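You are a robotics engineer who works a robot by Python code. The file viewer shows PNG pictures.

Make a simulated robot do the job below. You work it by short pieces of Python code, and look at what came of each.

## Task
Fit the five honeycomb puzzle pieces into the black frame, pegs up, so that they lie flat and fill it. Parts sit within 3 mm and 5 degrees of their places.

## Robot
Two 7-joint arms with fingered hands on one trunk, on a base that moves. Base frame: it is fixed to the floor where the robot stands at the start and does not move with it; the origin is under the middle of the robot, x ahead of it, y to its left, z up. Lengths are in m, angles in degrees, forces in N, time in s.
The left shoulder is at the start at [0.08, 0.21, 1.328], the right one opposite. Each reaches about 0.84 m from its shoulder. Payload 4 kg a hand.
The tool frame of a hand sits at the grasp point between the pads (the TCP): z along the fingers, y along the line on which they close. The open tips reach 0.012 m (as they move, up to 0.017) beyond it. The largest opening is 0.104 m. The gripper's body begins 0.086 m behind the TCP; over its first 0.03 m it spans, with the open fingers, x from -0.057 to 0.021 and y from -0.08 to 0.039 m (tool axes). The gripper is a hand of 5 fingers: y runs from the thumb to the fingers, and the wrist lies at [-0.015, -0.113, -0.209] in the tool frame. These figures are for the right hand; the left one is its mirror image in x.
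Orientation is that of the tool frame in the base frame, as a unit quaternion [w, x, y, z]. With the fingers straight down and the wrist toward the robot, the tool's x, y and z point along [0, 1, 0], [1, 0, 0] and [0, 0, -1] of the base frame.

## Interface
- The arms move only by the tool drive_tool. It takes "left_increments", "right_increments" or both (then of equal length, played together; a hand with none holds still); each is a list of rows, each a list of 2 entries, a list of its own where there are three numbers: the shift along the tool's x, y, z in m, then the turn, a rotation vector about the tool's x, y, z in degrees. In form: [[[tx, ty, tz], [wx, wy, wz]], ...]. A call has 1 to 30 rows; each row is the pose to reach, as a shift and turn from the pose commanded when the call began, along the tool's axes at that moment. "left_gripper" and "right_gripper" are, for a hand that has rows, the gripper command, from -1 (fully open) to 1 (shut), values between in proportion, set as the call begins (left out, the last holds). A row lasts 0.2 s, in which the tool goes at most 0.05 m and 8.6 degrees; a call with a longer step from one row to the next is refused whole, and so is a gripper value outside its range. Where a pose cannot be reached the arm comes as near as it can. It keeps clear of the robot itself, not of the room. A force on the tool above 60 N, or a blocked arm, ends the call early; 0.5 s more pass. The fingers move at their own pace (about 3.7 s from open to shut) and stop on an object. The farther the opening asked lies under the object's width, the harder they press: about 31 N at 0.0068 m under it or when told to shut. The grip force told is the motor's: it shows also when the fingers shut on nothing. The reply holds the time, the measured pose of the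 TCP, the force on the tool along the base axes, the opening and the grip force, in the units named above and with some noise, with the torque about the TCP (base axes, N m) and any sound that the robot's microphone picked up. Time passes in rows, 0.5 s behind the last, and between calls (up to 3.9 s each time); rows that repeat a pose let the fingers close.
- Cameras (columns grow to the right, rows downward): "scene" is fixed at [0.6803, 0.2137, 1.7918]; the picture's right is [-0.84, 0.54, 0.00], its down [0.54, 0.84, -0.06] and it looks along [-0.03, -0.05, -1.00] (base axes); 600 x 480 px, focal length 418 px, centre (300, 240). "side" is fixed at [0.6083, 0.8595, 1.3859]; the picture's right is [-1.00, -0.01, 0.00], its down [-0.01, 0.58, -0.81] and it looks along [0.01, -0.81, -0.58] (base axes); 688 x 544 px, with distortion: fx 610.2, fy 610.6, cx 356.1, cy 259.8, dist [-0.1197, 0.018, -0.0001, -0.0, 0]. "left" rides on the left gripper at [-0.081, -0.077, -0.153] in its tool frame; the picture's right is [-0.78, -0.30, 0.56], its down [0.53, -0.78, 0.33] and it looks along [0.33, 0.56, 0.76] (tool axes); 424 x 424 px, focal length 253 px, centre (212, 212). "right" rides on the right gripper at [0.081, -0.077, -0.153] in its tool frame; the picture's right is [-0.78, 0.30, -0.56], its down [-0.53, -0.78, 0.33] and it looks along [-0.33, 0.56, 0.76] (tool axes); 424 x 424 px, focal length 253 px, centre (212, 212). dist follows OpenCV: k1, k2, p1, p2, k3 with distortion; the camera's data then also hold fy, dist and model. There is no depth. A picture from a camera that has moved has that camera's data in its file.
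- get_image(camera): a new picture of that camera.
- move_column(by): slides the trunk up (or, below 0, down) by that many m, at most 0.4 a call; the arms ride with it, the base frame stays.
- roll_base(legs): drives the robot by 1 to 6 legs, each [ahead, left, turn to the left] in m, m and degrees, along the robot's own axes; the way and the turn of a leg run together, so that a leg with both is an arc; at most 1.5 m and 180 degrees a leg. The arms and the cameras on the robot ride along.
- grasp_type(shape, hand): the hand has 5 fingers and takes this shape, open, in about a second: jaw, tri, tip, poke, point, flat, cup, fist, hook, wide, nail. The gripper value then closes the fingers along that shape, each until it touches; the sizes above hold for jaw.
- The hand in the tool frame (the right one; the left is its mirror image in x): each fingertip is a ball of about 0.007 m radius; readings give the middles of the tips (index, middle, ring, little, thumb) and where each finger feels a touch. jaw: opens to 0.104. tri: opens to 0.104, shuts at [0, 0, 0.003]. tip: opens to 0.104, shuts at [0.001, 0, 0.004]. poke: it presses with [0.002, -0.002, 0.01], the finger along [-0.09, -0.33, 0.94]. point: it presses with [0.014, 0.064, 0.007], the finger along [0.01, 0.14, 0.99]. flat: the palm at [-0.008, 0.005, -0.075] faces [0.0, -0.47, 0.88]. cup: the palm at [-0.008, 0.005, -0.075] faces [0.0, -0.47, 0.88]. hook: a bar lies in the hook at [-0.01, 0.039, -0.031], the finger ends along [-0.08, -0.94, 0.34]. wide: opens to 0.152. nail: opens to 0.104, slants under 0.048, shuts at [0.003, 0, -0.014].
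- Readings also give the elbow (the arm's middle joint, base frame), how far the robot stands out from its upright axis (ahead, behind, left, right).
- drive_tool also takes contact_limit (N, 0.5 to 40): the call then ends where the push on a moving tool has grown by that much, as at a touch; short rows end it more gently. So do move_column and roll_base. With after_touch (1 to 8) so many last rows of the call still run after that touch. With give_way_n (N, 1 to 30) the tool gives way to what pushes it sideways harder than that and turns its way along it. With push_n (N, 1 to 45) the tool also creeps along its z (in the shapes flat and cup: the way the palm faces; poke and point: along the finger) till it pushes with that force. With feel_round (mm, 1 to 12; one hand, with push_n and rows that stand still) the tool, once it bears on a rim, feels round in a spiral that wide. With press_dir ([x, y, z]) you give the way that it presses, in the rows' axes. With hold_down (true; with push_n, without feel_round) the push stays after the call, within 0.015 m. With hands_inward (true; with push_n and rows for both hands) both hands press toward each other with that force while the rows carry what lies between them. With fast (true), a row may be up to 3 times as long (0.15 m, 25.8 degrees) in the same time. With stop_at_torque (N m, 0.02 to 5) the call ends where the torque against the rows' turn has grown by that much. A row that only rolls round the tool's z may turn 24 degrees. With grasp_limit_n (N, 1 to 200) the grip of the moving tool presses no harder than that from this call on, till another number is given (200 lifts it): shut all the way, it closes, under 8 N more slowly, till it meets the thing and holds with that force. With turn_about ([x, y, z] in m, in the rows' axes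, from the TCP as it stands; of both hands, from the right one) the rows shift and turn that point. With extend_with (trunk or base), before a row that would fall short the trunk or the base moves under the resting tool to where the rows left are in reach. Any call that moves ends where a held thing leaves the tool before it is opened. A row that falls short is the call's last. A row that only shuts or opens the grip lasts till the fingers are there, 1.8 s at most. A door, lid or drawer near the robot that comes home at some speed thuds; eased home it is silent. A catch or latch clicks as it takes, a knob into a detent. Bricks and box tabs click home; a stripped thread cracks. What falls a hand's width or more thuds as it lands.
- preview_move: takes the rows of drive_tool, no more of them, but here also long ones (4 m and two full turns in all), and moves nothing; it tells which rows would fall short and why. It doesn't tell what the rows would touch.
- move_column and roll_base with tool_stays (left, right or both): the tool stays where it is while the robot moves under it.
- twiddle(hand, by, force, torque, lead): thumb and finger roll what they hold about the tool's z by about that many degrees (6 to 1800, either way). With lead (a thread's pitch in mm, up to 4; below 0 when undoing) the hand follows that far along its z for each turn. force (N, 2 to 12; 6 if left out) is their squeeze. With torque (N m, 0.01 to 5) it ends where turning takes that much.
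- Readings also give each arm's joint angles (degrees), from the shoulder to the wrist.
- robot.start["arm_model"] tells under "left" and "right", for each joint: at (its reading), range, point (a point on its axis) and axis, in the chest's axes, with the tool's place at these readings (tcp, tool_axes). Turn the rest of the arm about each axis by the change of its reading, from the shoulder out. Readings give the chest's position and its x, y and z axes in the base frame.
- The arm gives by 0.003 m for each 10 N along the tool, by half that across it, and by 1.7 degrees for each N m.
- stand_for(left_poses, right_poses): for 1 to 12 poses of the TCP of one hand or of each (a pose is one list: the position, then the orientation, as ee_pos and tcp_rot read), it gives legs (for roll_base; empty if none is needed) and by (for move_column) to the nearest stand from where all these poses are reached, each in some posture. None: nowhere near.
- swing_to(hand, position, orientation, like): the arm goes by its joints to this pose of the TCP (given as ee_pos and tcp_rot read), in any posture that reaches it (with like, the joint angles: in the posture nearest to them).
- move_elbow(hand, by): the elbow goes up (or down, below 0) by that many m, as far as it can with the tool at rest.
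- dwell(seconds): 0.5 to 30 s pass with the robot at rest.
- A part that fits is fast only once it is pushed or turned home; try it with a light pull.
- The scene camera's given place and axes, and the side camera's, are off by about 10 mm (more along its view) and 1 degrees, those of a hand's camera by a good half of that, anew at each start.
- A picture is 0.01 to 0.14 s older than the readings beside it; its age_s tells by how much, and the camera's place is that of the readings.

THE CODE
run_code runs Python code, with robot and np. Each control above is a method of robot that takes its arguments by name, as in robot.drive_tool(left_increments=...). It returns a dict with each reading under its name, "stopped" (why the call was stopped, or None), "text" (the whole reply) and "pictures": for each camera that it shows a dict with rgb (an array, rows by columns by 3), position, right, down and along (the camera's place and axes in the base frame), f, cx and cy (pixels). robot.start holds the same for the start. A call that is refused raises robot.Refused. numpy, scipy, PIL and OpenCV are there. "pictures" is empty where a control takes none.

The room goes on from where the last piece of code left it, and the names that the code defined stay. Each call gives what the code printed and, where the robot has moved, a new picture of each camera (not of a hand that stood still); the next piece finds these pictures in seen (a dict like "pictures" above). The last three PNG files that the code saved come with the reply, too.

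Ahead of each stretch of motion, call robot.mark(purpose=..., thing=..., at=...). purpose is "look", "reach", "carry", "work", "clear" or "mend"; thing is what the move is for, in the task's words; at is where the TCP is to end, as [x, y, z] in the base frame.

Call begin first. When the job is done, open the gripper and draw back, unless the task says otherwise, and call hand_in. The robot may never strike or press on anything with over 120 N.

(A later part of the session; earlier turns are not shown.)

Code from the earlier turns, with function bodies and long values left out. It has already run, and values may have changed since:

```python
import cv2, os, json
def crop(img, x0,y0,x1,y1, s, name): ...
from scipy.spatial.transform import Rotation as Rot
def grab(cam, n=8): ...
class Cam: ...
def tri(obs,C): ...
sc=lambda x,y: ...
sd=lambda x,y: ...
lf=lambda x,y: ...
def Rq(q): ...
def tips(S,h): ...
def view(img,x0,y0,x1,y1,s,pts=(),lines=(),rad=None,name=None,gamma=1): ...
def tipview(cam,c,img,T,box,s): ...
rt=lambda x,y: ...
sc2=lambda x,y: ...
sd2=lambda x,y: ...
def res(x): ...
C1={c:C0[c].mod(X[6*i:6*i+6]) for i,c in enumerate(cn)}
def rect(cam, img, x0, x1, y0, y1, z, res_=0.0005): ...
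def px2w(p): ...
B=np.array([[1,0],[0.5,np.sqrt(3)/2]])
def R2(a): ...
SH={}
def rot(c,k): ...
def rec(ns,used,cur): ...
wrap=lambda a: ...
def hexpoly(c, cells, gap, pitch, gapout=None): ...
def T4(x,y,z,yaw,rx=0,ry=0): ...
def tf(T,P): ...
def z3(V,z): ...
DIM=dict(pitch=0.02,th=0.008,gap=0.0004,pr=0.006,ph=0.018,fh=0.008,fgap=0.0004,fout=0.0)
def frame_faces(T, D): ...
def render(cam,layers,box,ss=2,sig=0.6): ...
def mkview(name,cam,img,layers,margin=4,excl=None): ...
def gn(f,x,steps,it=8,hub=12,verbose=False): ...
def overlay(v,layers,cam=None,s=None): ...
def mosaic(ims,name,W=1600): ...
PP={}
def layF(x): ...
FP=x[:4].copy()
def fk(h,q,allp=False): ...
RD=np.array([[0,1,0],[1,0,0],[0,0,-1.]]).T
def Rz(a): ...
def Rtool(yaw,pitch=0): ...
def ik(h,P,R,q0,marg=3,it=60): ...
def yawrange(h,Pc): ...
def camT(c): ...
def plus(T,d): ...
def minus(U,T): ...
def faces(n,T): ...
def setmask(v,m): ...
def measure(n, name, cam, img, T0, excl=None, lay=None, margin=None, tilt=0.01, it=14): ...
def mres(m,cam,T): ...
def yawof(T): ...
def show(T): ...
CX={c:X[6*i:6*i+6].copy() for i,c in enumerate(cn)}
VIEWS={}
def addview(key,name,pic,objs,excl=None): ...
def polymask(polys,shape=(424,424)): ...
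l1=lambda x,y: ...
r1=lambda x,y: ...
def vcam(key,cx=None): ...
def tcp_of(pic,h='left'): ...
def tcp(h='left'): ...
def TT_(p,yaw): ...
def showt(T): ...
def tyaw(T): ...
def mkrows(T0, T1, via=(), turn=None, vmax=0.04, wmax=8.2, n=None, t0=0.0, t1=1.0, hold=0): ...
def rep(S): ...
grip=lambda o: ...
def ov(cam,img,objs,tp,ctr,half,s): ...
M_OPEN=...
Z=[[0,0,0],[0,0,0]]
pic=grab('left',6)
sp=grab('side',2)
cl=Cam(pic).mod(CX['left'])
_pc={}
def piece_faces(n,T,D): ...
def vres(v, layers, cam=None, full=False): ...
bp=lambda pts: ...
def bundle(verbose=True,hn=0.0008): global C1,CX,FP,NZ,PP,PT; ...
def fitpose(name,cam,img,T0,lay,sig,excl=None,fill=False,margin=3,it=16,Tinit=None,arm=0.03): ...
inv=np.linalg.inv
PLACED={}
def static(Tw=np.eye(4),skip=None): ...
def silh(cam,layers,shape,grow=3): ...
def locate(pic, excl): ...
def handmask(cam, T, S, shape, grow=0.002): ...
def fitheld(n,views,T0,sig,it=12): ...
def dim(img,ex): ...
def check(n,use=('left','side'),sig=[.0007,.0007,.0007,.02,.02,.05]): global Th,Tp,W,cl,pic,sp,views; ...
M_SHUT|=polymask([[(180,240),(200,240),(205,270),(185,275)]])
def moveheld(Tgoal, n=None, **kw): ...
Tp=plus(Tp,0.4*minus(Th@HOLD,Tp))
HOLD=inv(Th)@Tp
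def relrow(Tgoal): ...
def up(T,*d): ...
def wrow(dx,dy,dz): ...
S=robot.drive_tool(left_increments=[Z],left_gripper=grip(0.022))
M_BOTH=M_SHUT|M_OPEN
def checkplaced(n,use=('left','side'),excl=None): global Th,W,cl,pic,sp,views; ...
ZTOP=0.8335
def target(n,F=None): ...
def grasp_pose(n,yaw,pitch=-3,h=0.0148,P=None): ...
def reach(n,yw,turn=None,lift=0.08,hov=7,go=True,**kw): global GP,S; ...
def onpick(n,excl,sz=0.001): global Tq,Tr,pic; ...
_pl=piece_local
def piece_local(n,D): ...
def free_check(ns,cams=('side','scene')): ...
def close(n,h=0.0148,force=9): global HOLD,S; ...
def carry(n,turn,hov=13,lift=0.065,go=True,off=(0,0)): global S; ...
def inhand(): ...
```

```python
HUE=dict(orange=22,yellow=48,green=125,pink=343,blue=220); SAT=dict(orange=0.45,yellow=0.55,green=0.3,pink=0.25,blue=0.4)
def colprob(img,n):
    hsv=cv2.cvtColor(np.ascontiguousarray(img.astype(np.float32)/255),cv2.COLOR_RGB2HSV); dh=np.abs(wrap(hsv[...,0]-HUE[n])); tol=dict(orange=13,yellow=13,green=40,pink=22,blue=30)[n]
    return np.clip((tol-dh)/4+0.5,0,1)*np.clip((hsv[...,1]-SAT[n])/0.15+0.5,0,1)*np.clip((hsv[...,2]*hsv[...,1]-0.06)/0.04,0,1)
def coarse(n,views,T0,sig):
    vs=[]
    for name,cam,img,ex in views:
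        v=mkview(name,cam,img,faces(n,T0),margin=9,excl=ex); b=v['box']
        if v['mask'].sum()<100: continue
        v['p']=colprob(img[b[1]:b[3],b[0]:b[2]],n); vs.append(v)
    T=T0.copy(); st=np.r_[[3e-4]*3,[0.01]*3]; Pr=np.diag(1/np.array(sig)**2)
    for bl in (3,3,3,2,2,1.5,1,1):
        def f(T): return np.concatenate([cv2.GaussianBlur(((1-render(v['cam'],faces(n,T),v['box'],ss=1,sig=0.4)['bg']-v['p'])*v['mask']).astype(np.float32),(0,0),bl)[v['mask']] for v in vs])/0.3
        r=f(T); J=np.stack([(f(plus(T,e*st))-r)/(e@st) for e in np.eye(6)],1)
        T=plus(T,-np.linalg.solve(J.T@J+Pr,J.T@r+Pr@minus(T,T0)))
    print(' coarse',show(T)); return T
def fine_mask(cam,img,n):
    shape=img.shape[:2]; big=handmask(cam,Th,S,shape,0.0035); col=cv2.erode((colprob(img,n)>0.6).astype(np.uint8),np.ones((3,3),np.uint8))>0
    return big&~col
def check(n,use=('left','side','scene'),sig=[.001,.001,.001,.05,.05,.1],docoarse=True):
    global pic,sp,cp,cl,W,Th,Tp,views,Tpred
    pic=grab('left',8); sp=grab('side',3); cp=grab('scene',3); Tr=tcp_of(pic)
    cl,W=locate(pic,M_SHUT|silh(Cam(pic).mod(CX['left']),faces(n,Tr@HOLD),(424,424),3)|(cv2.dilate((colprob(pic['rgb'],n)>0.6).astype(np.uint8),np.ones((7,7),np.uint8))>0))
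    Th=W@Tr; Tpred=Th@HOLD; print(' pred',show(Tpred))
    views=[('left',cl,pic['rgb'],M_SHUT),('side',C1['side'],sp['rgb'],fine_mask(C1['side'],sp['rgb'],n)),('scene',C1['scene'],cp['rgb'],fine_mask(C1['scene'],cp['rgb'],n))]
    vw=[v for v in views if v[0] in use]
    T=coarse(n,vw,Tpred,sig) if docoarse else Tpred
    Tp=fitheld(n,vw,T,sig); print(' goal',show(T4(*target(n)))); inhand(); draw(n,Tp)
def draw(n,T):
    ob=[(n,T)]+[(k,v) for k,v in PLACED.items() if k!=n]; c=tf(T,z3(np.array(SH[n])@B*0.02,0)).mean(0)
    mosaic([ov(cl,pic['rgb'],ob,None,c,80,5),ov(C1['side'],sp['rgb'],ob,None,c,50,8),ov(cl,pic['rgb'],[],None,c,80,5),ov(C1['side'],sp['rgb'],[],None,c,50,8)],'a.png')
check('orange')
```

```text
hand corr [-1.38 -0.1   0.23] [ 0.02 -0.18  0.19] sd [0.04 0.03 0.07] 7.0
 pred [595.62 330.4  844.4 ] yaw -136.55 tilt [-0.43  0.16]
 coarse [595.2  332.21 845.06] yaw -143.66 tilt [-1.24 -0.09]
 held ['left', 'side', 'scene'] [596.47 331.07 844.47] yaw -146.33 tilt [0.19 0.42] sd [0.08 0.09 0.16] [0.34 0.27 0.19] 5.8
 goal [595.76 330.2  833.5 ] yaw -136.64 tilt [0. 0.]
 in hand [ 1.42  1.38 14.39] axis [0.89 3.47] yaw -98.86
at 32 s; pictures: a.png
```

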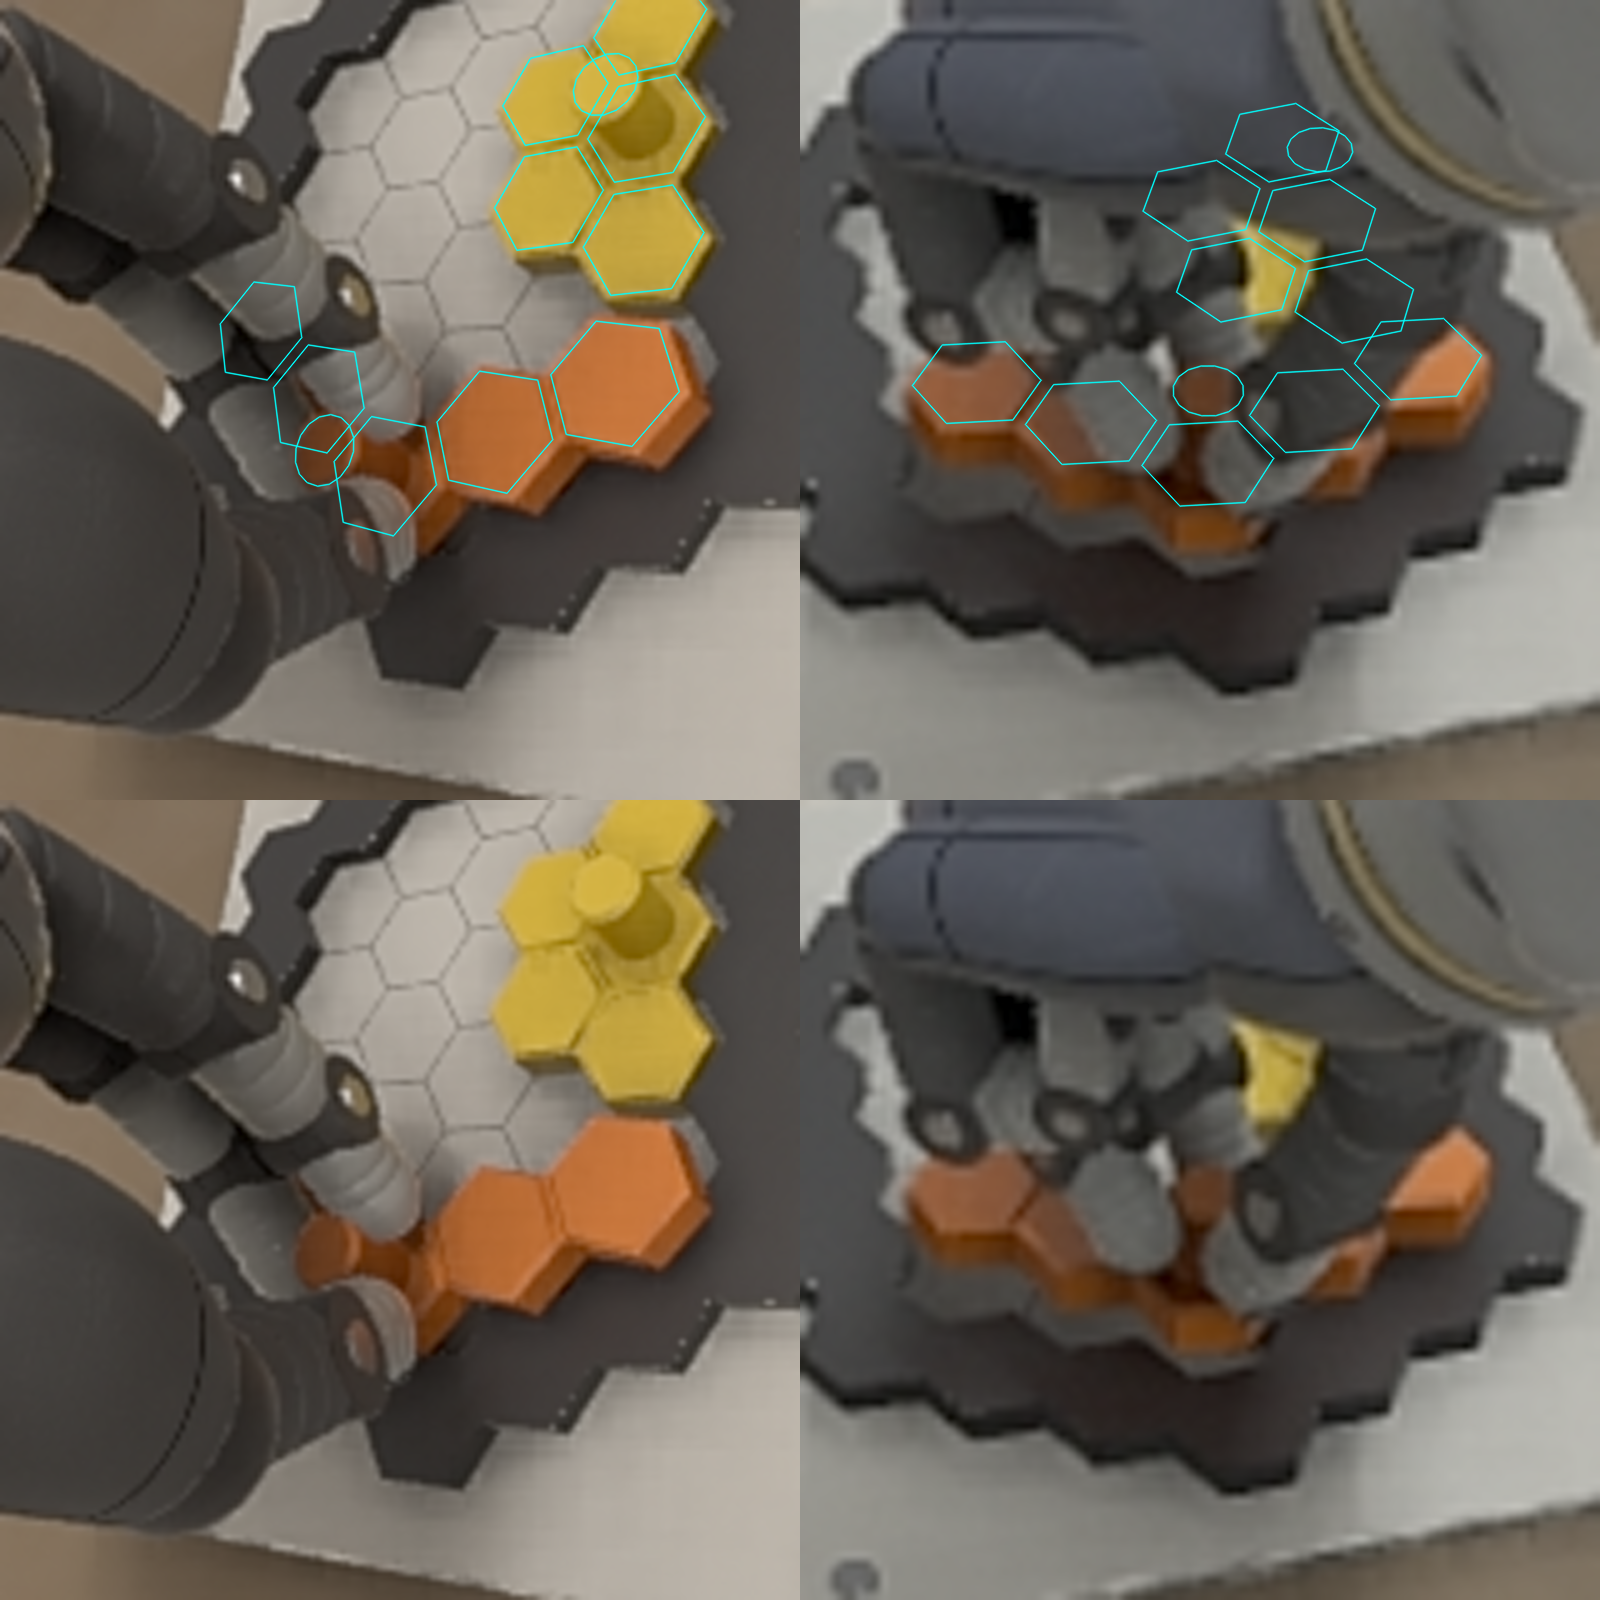

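```python
HOLD=inv(Th)@Tp; G=T4(*target('orange'))
S=robot.drive_tool(left_increments=moveheld(up(G,0,-0.1,9.3),n=3)); rep(S)
check('orange',sig=[.0005,.0005,.0005,.02,.02,.05],docoarse=False)
```

```text
stopped None t 32.6 F [-0.5, -0.6, -0.2] M [0.01, 0.0, 0.03] open 0.0037 grip 6.2 q [-56.9, -50.8, 62.5, 92.8, 87.0, -50.1, -71.9]
 tips [[-0.0091, 0.0088, 0.0038], [0.0096, 0.008, 0.0039], [0.0004, -0.0095, 0.0026]] {'left_touch': [[-0.0045, 0.0061, 0.0041], [0.0046, 0.0055, 0.0038], None, None, [0.0014, -0.0026, 0.0027]], "left joints allow a turn about the tool's z of": [140.0, -180.0]}
 tcp [595.01 329.76 857.15] yaw -38.19 tilt [-2.98  1.64] [0.5945, 0.331, 0.8583] chest [0.285, -0.0299, 1.3277]
 hand corr [-1.31  1.11 -0.1 ] [ 0.07 -0.19  0.15] sd [0.04 0.03 0.06] 7.0
 pred [596.21 330.66 842.81] yaw -136.90 tilt [0.12 0.12]
 held ['left', 'side', 'scene'] [596.07 330.68 842.95] yaw -136.67 tilt [0.08 0.38] sd [0.1  0.08 0.15] [0.34 0.32 0.21] 5.8
 goal [595.76 330.2  833.5 ] yaw -136.64 tilt [0. 0.]
 in hand [ 1.36  1.27 14.25] axis [1.08 3.28] yaw -98.62
at 33 s; pictures: scene, left, side, a.png
```

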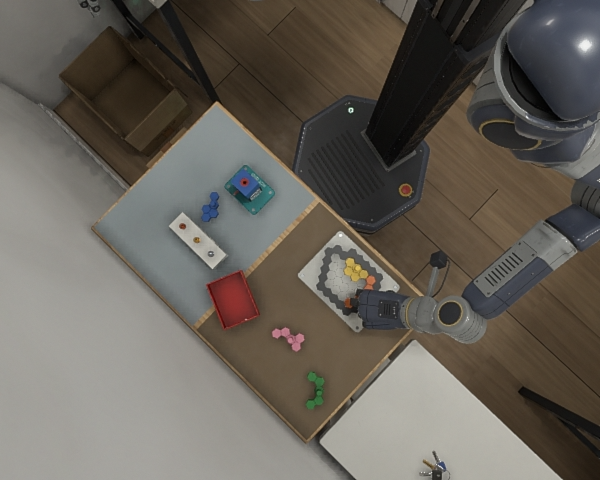

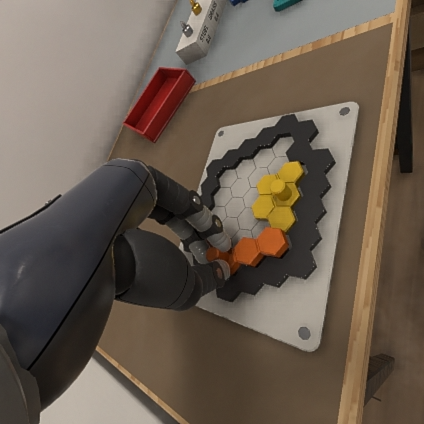

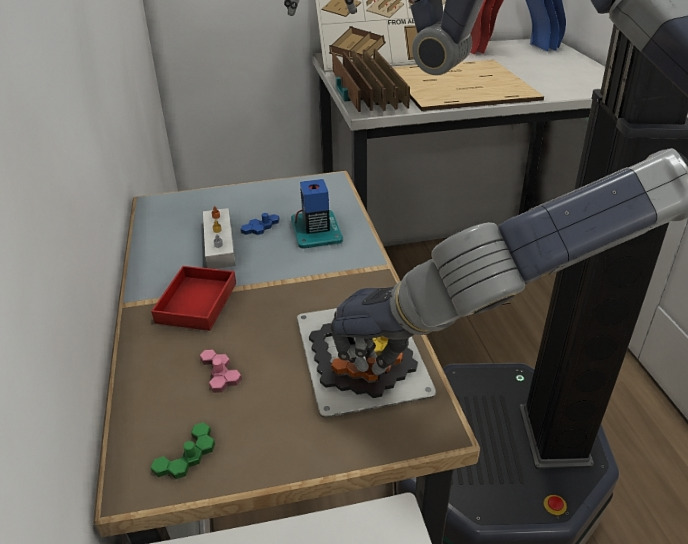

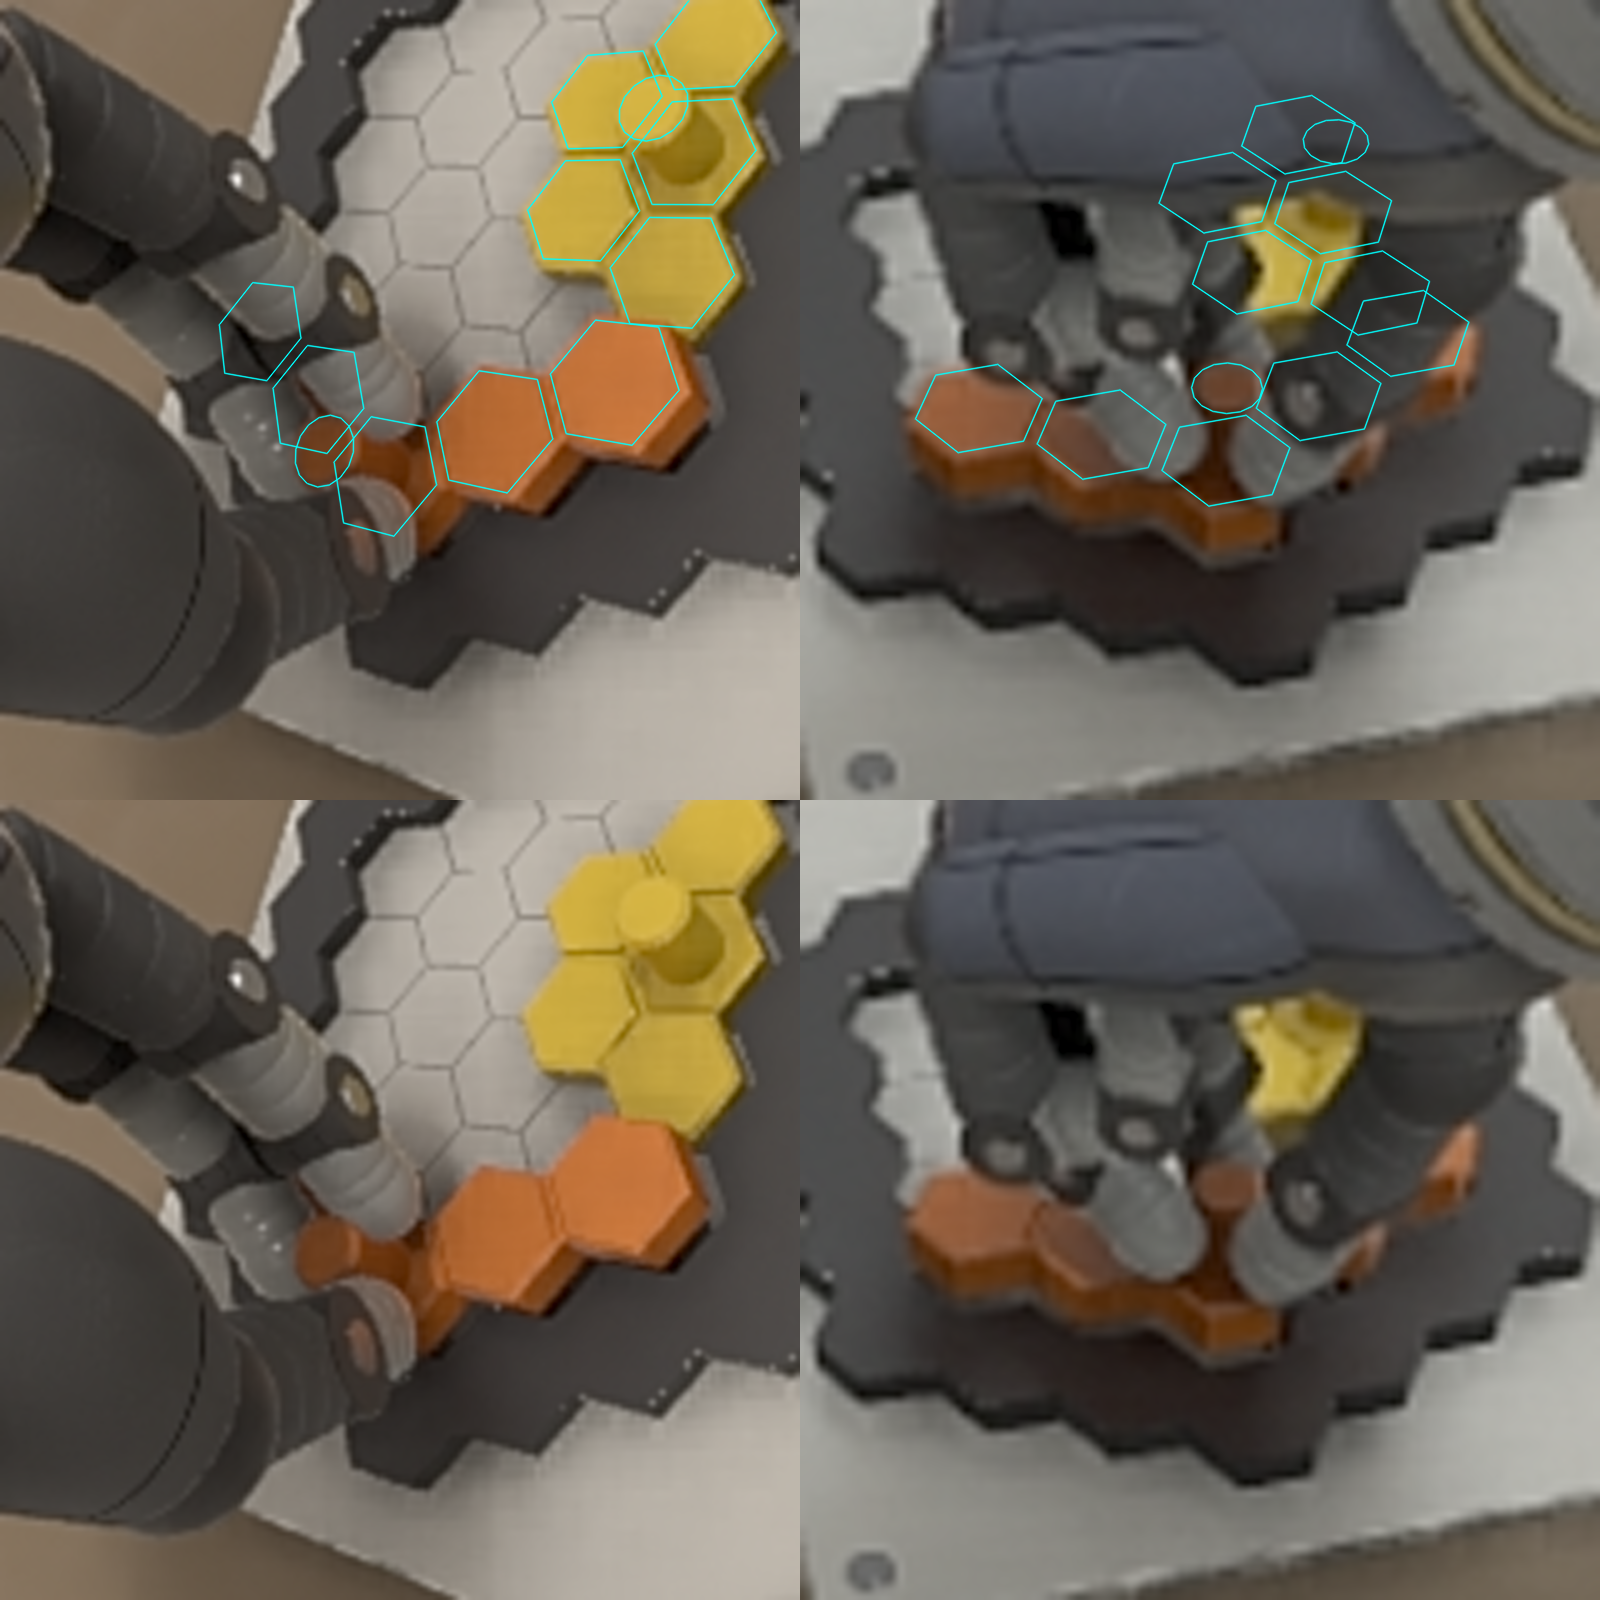

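```python
Tp=plus(Tp,0.5*minus(Tpred,Tp)); HOLD=inv(Th)@Tp
rows=[relrow(up(G,0,0,z)) for z in (8,6,4,2,0.5,-0.7)]
S=robot.drive_tool(left_increments=rows,contact_limit=2.5); rep(S)
check('orange',sig=[.0005,.0005,.0005,.02,.02,.05])
```

```text
stopped stopped in row 6 (left hand): the force on the tool changed by as much as was asked; the commanded pose now lies on the row's line, as far along as the tool got t 34.5 F [1.5, 0.2, 1.2] M [0.01, 0.04, -0.01] open 0.0023 grip 7.6 q [-56.5, -49.8, 61.9, 91.7, 86.6, -49.4, -73.3]
 tips [[-0.0087, 0.0089, 0.004], [0.0096, 0.008, 0.0039], [0.0001, -0.0083, 0.0033]] {'left_touch': [[-0.0055, 0.006, 0.0036], [0.0055, 0.0061, 0.0042], None, None, [0.0007, -0.0027, 0.003]], "left joints allow a turn about the tool's z of": [140.0, -180.0], 'stopped in row 6 (left hand)': "the force on the tool changed by as much as was asked; the commanded pose now lies on the row's line, as far along as the tool got"}
 tcp [595.13 330.32 849.11] yaw -38.05 tilt [-3.15  1.22] [0.5943, 0.3318, 0.8494] chest [0.2851, -0.0299, 1.3277]
 hand corr [-2.    0.35 -0.52] [-0.12 -0.25 -0.11] sd [0.04 0.03 0.06] 7.4
 pred [595.88 330.67 834.22] yaw -136.89 tilt [-0.14  0.04]
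 coarse [594.7  329.91 838.1 ] yaw -136.71 tilt [0.12 0.4 ]
 held ['left', 'side', 'scene'] [594.52 330.42 836.57] yaw -136.53 tilt [1.28 3.53] sd [0.08 0.07 0.11] [0.33 0.26 0.15] 6.3
 goal [595.76 330.2  833.5 ] yaw -136.64 tilt [0. 0.]
 in hand [ 0.39  0.57 11.9 ] axis [4.61 2.32] yaw -98.25
at 35 s; pictures: scene, left, side, a.png
```

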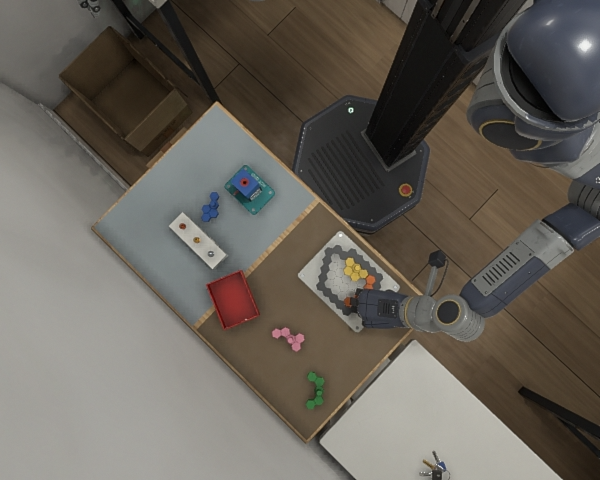

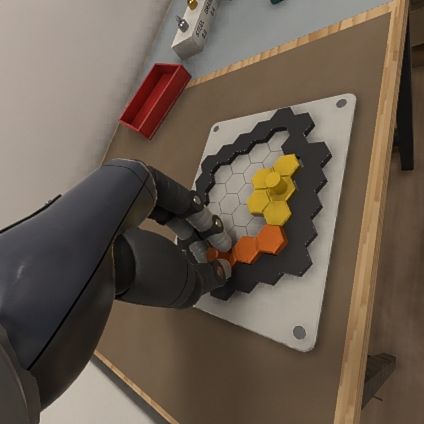

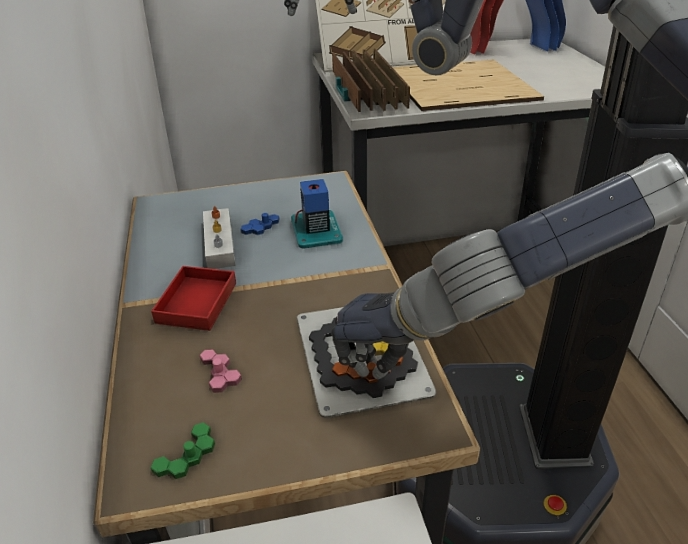

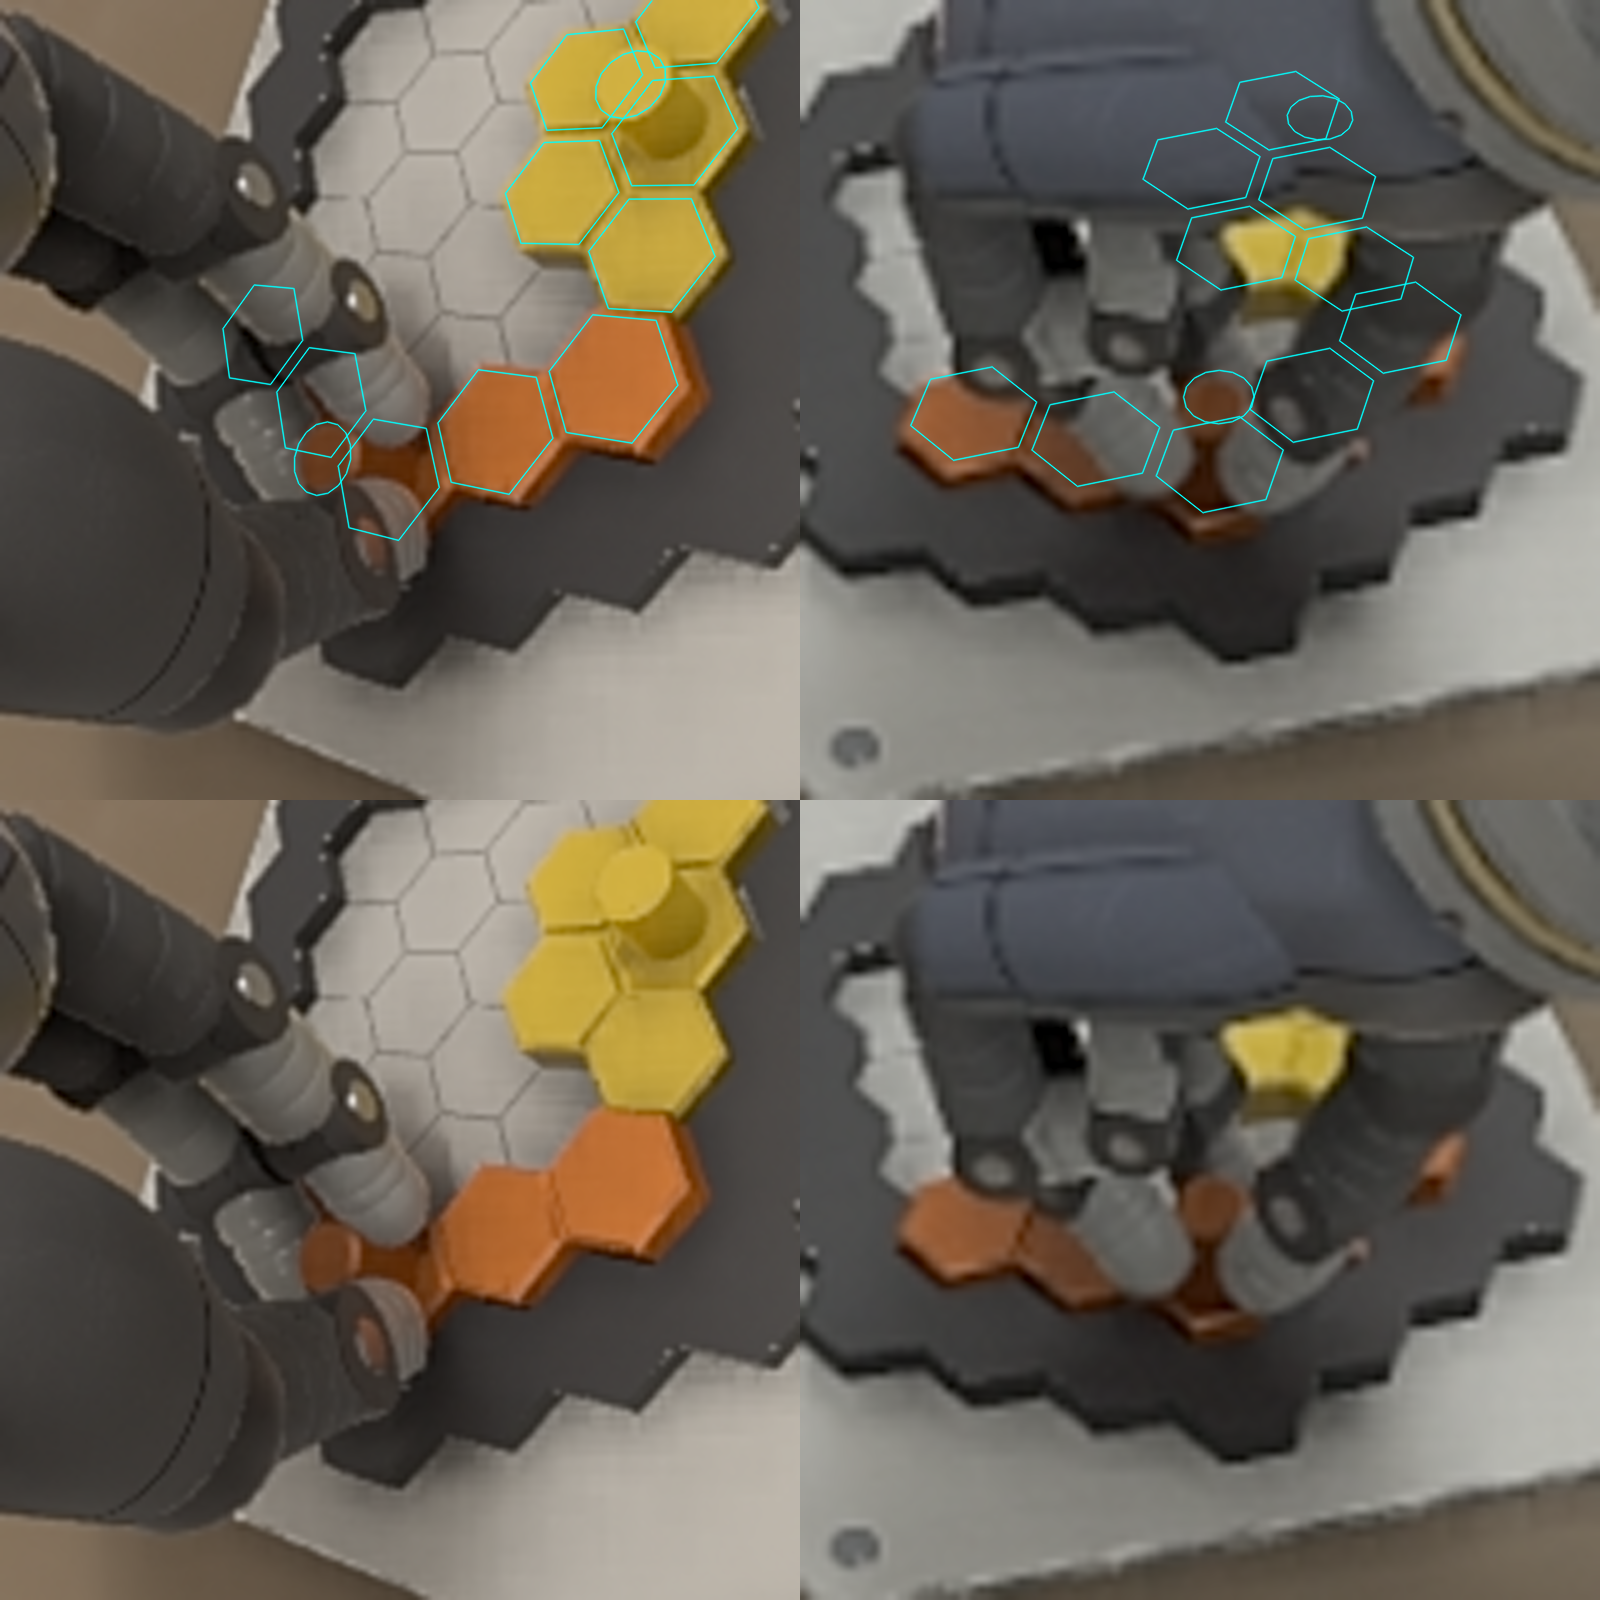

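```python
def clipz(L,lo,hi):
    o=[]
    for k,P in L:
        Q=P.copy()
        for a,b in((0,3),(1,2)):
            d=P[b]-P[a]; Q[a]=P[a]+d*np.clip((lo-P[a,2])/d[2],0,1-1e-4); Q[b]=P[a]+d*np.clip((hi-P[a,2])/d[2],1e-4,1)
        if max(Q[3,2]-Q[0,2],Q[2,2]-Q[1,2])>5e-6: o.append((k,Q))
    return o
def static0(skip=None):
    F=faces('F',T4(*FP)); Ps=[faces(n,T) for n,T in PLACED.items() if n!=skip]; zf=FP[2]+DIM['fh']; sd_=sum([p[0] for p in Ps],[])
    return [F[0],F[1]+clipz(sd_,0,zf),F[2],clipz(sd_,zf,9)]+[sum([p[i] for p in Ps],[]) for i in(1,2,3,4)]
_sc={}
def static(Tw=None,skip=None):
    key=(skip,FP.tobytes(),tuple((n,T.tobytes()) for n,T in PLACED.items()),tuple(DIM.values()))
    if key not in _sc: _sc[key]=static0(skip)
    return _sc[key] if Tw is None else [[(k,tf(Tw,P)) for k,P in L] for L in _sc[key]]
def merge(s,p):
    zf=FP[2]+DIM['fh']; zt=ZTOP-0.0005
    return [s[0],s[1]+clipz(p[0],0,zf),s[2],s[3]+clipz(p[0],zf,zt),s[4],s[5],clipz(p[0],zt,9),p[1],p[2],s[6]+p[3],s[7]+p[4]]
def fitheld(n,views,T0,sig,it=12,quiet=False):
    T=T0.copy(); st=np.r_[[1.2e-4]*3,[0.004]*3]; Pr=np.diag(1/np.array(sig)**2); SS=static(skip=n)
    for i in range(it):
        if i in(0,3,7):
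            vs=[]
            for name,cam,img,ex in views:
                if T[2,3]>ZTOP+0.003 and SS[6]: ex=ex|(silh(cam,SS[6:],ex.shape,1)&(colprob(img,n)<0.7))
                vs.append(mkview(name,cam,img,faces(n,T),margin=3,excl=ex))
            vs=[v for v in vs if v['mask'].sum()>120]
            for v in vs:
                b=v['box']; ok=lambda q:q[:,0].max()>b[0] and q[:,0].min()<b[2] and q[:,1].max()>b[1] and q[:,1].min()<b[3]
                v['st']=[[(k,P) for k,P in L if ok(v['cam'].proj(P))] for L in SS]
                if T[2,3]>ZTOP+0.003: v['st'][6]=[];v['st'][7]=[]
        f=lambda T:np.concatenate([vres(v,merge(v['st'],faces(n,T))) for v in vs])
        r=f(T); J=np.stack([(f(plus(T,e*st))-f(plus(T,-e*st)))/2/(e@st) for e in np.eye(6)],1)
        w=1/np.maximum(1,np.abs(r)/10)/(20*max(20,(np.minimum(r**2,900)).mean())); H=J.T@(J*w[:,None]); g=J.T@(r*w)
        d=-np.linalg.solve(H+Pr,g+Pr@minus(T,T0)); T=plus(T,d*1.3)
        if i>=3 and np.abs(d/st).max()<0.1: break
    sd_=np.sqrt(np.diag(inv(H+Pr)))
    if not quiet: print(' fit',n,[v['name'] for v in vs],show(T),'sd',(sd_[:3]*1000).round(2),np.degrees(sd_[3:]).round(2),round(np.sqrt((r**2).mean()),1),'it',i)
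    return T
Tp=fitheld('orange',views,Tpred,[.001,.001,.001,.02,.02,.05]); inhand(); draw('orange',Tp)
PLACED['orange']=Tp
PLACED['yellow']=fitheld('yellow',[views[0],views[2]],PLACED['yellow'],[.001,.001,.0003,.003,.003,.05])
```

```text
fit orange ['left', 'side', 'scene'] [595.83 330.22 834.78] yaw -136.83 tilt [1.41 2.18] sd [0.09 0.06 0.13] [0.29 0.24 0.13] 5.2 it 11
 in hand [ 1.02  1.61 13.78] axis [3.63 3.26] yaw -98.59
 fit yellow ['left', 'scene'] [577.27 263.88 833.47] yaw 105.90 tilt [0.09 0.27] sd [0.09 0.06 0.14] [0.12 0.12 0.09] 6.1 it 3
at 35 s; pictures: a.png
```

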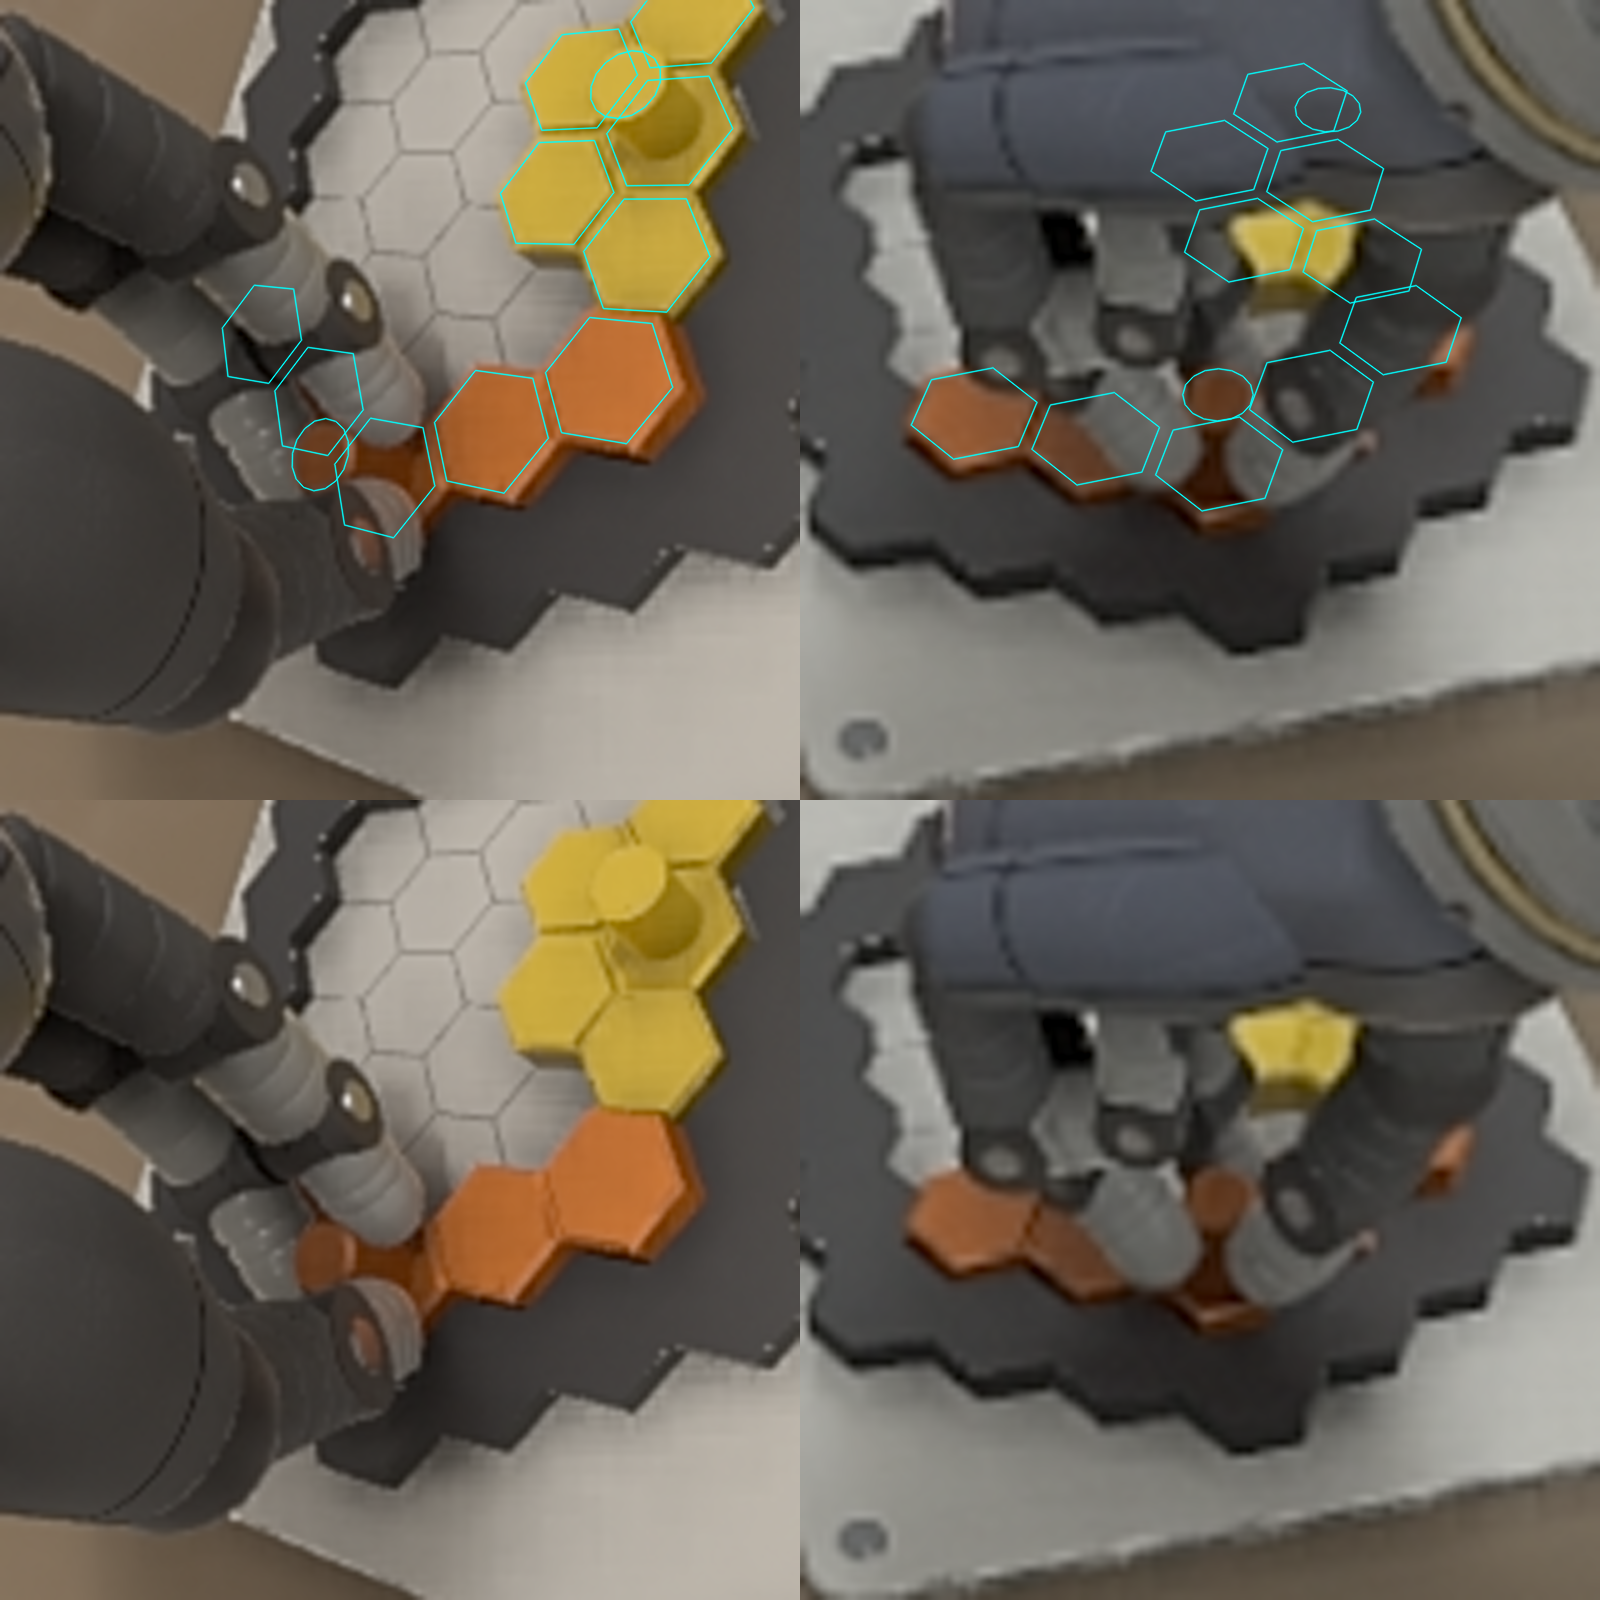

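```python
robot.mark(purpose='work',thing='orange puzzle piece',at=(Th[:3,3]-[0,0,0.0013]).tolist())
S=robot.drive_tool(left_increments=[wrow(0.3,0,-0.8),wrow(0.4,0,-1.5)],contact_limit=4); rep(S)
def release(n,o=0.02,rise=1.2):
    global S
    robot.mark(purpose='clear',thing=n+' puzzle piece',at=Th[:3,3].tolist())
    S=robot.drive_tool(left_increments=[Z,Z,wrow(0,0,rise)],left_gripper=grip(o)); rep(S)
def checkplaced(n,others=True):
    global pic,sp,cp,cl,W,Th,views
    pic=grab('left',8); sp=grab('side',3); cp=grab('scene',3); Tr=tcp_of(pic); G=T4(*target(n)); PLACED.pop(n,None)
    cl,W=locate(pic,M_BOTH|silh(Cam(pic).mod(CX['left']),faces(n,G),(424,424),4)); Th=W@Tr; PLACED[n]=G
    for k in [n]+([k for k in PLACED if k!=n] if others else []):
        views=[('left',cl,pic['rgb'],M_BOTH),('side',C1['side'],sp['rgb'],fine_mask(C1['side'],sp['rgb'],k)),('scene',C1['scene'],cp['rgb'],fine_mask(C1['scene'],cp['rgb'],k))]
        PLACED[k]=fitheld(k,views,PLACED[k],[.001,.001,.001,.015,.015,.05],quiet=True); offs(k)
    draw(n,PLACED[n])
def offs(k):
    d=minus(PLACED[k],T4(*target(k))); print('  ',k,'off mm',(d[:3]*1000).round(2),'yaw',np.degrees(d[5]).round(2),'tilt',np.degrees(PLACED[k][:2,2]).round(2))
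release('orange'); checkplaced('orange')
```

```text
stopped None t 35.4 F [0.7, 1.5, 2.3] M [-0.07, -0.05, 0.01] open 0.0047 grip 9.0 q [-56.6, -49.7, 61.9, 91.5, 86.5, -49.3, -73.3]
 tips [[-0.0094, 0.0078, 0.0036], [0.0096, 0.008, 0.0039], [-0.0002, -0.0084, 0.0019]] {'left_touch': [[-0.0055, 0.0054, 0.0038], [0.0051, 0.006, 0.0031], None, None, [0.001, -0.0025, 0.0035]], "left joints allow a turn about the tool's z of": [130.0, -180.0]}
 tcp [594.89 331.55 848.27] yaw -38.13 tilt [-3.29  1.31] [0.5953, 0.3314, 0.8477] chest [0.2849, -0.03, 1.3277]
stopped None t 37.3 F [0.3, -0.4, 0.0] M [-0.01, -0.02, 0.01] open 0.0199 grip 0.0 q [-56.4, -49.7, 61.7, 91.6, 86.5, -49.3, -73.3]
 tips [[-0.0088, 0.0165, 0.004], [0.0073, 0.0177, 0.0045], [0.0018, -0.0168, 0.0027]] {"left joints allow a turn about the tool's z of": [130.0, -180.0]}
 tcp [594.69 330.47 847.83] yaw -38.21 tilt [-3.36  1.24] [0.5932, 0.3301, 0.8472] chest [0.2849, -0.03, 1.3277]
 hand corr [-1.76 -0.35 -0.26] [-0.04 -0.02  0.05] sd [0.04 0.03 0.07] 6.8
   orange off mm [ 0.3  -0.05  0.1 ] yaw -0.65 tilt [-0.52 -0.8 ]
   yellow off mm [1.17 0.13 0.31] yaw 2.46 tilt [-0.06  0.29]
at 37 s; pictures: scene, left, side, a.png
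```

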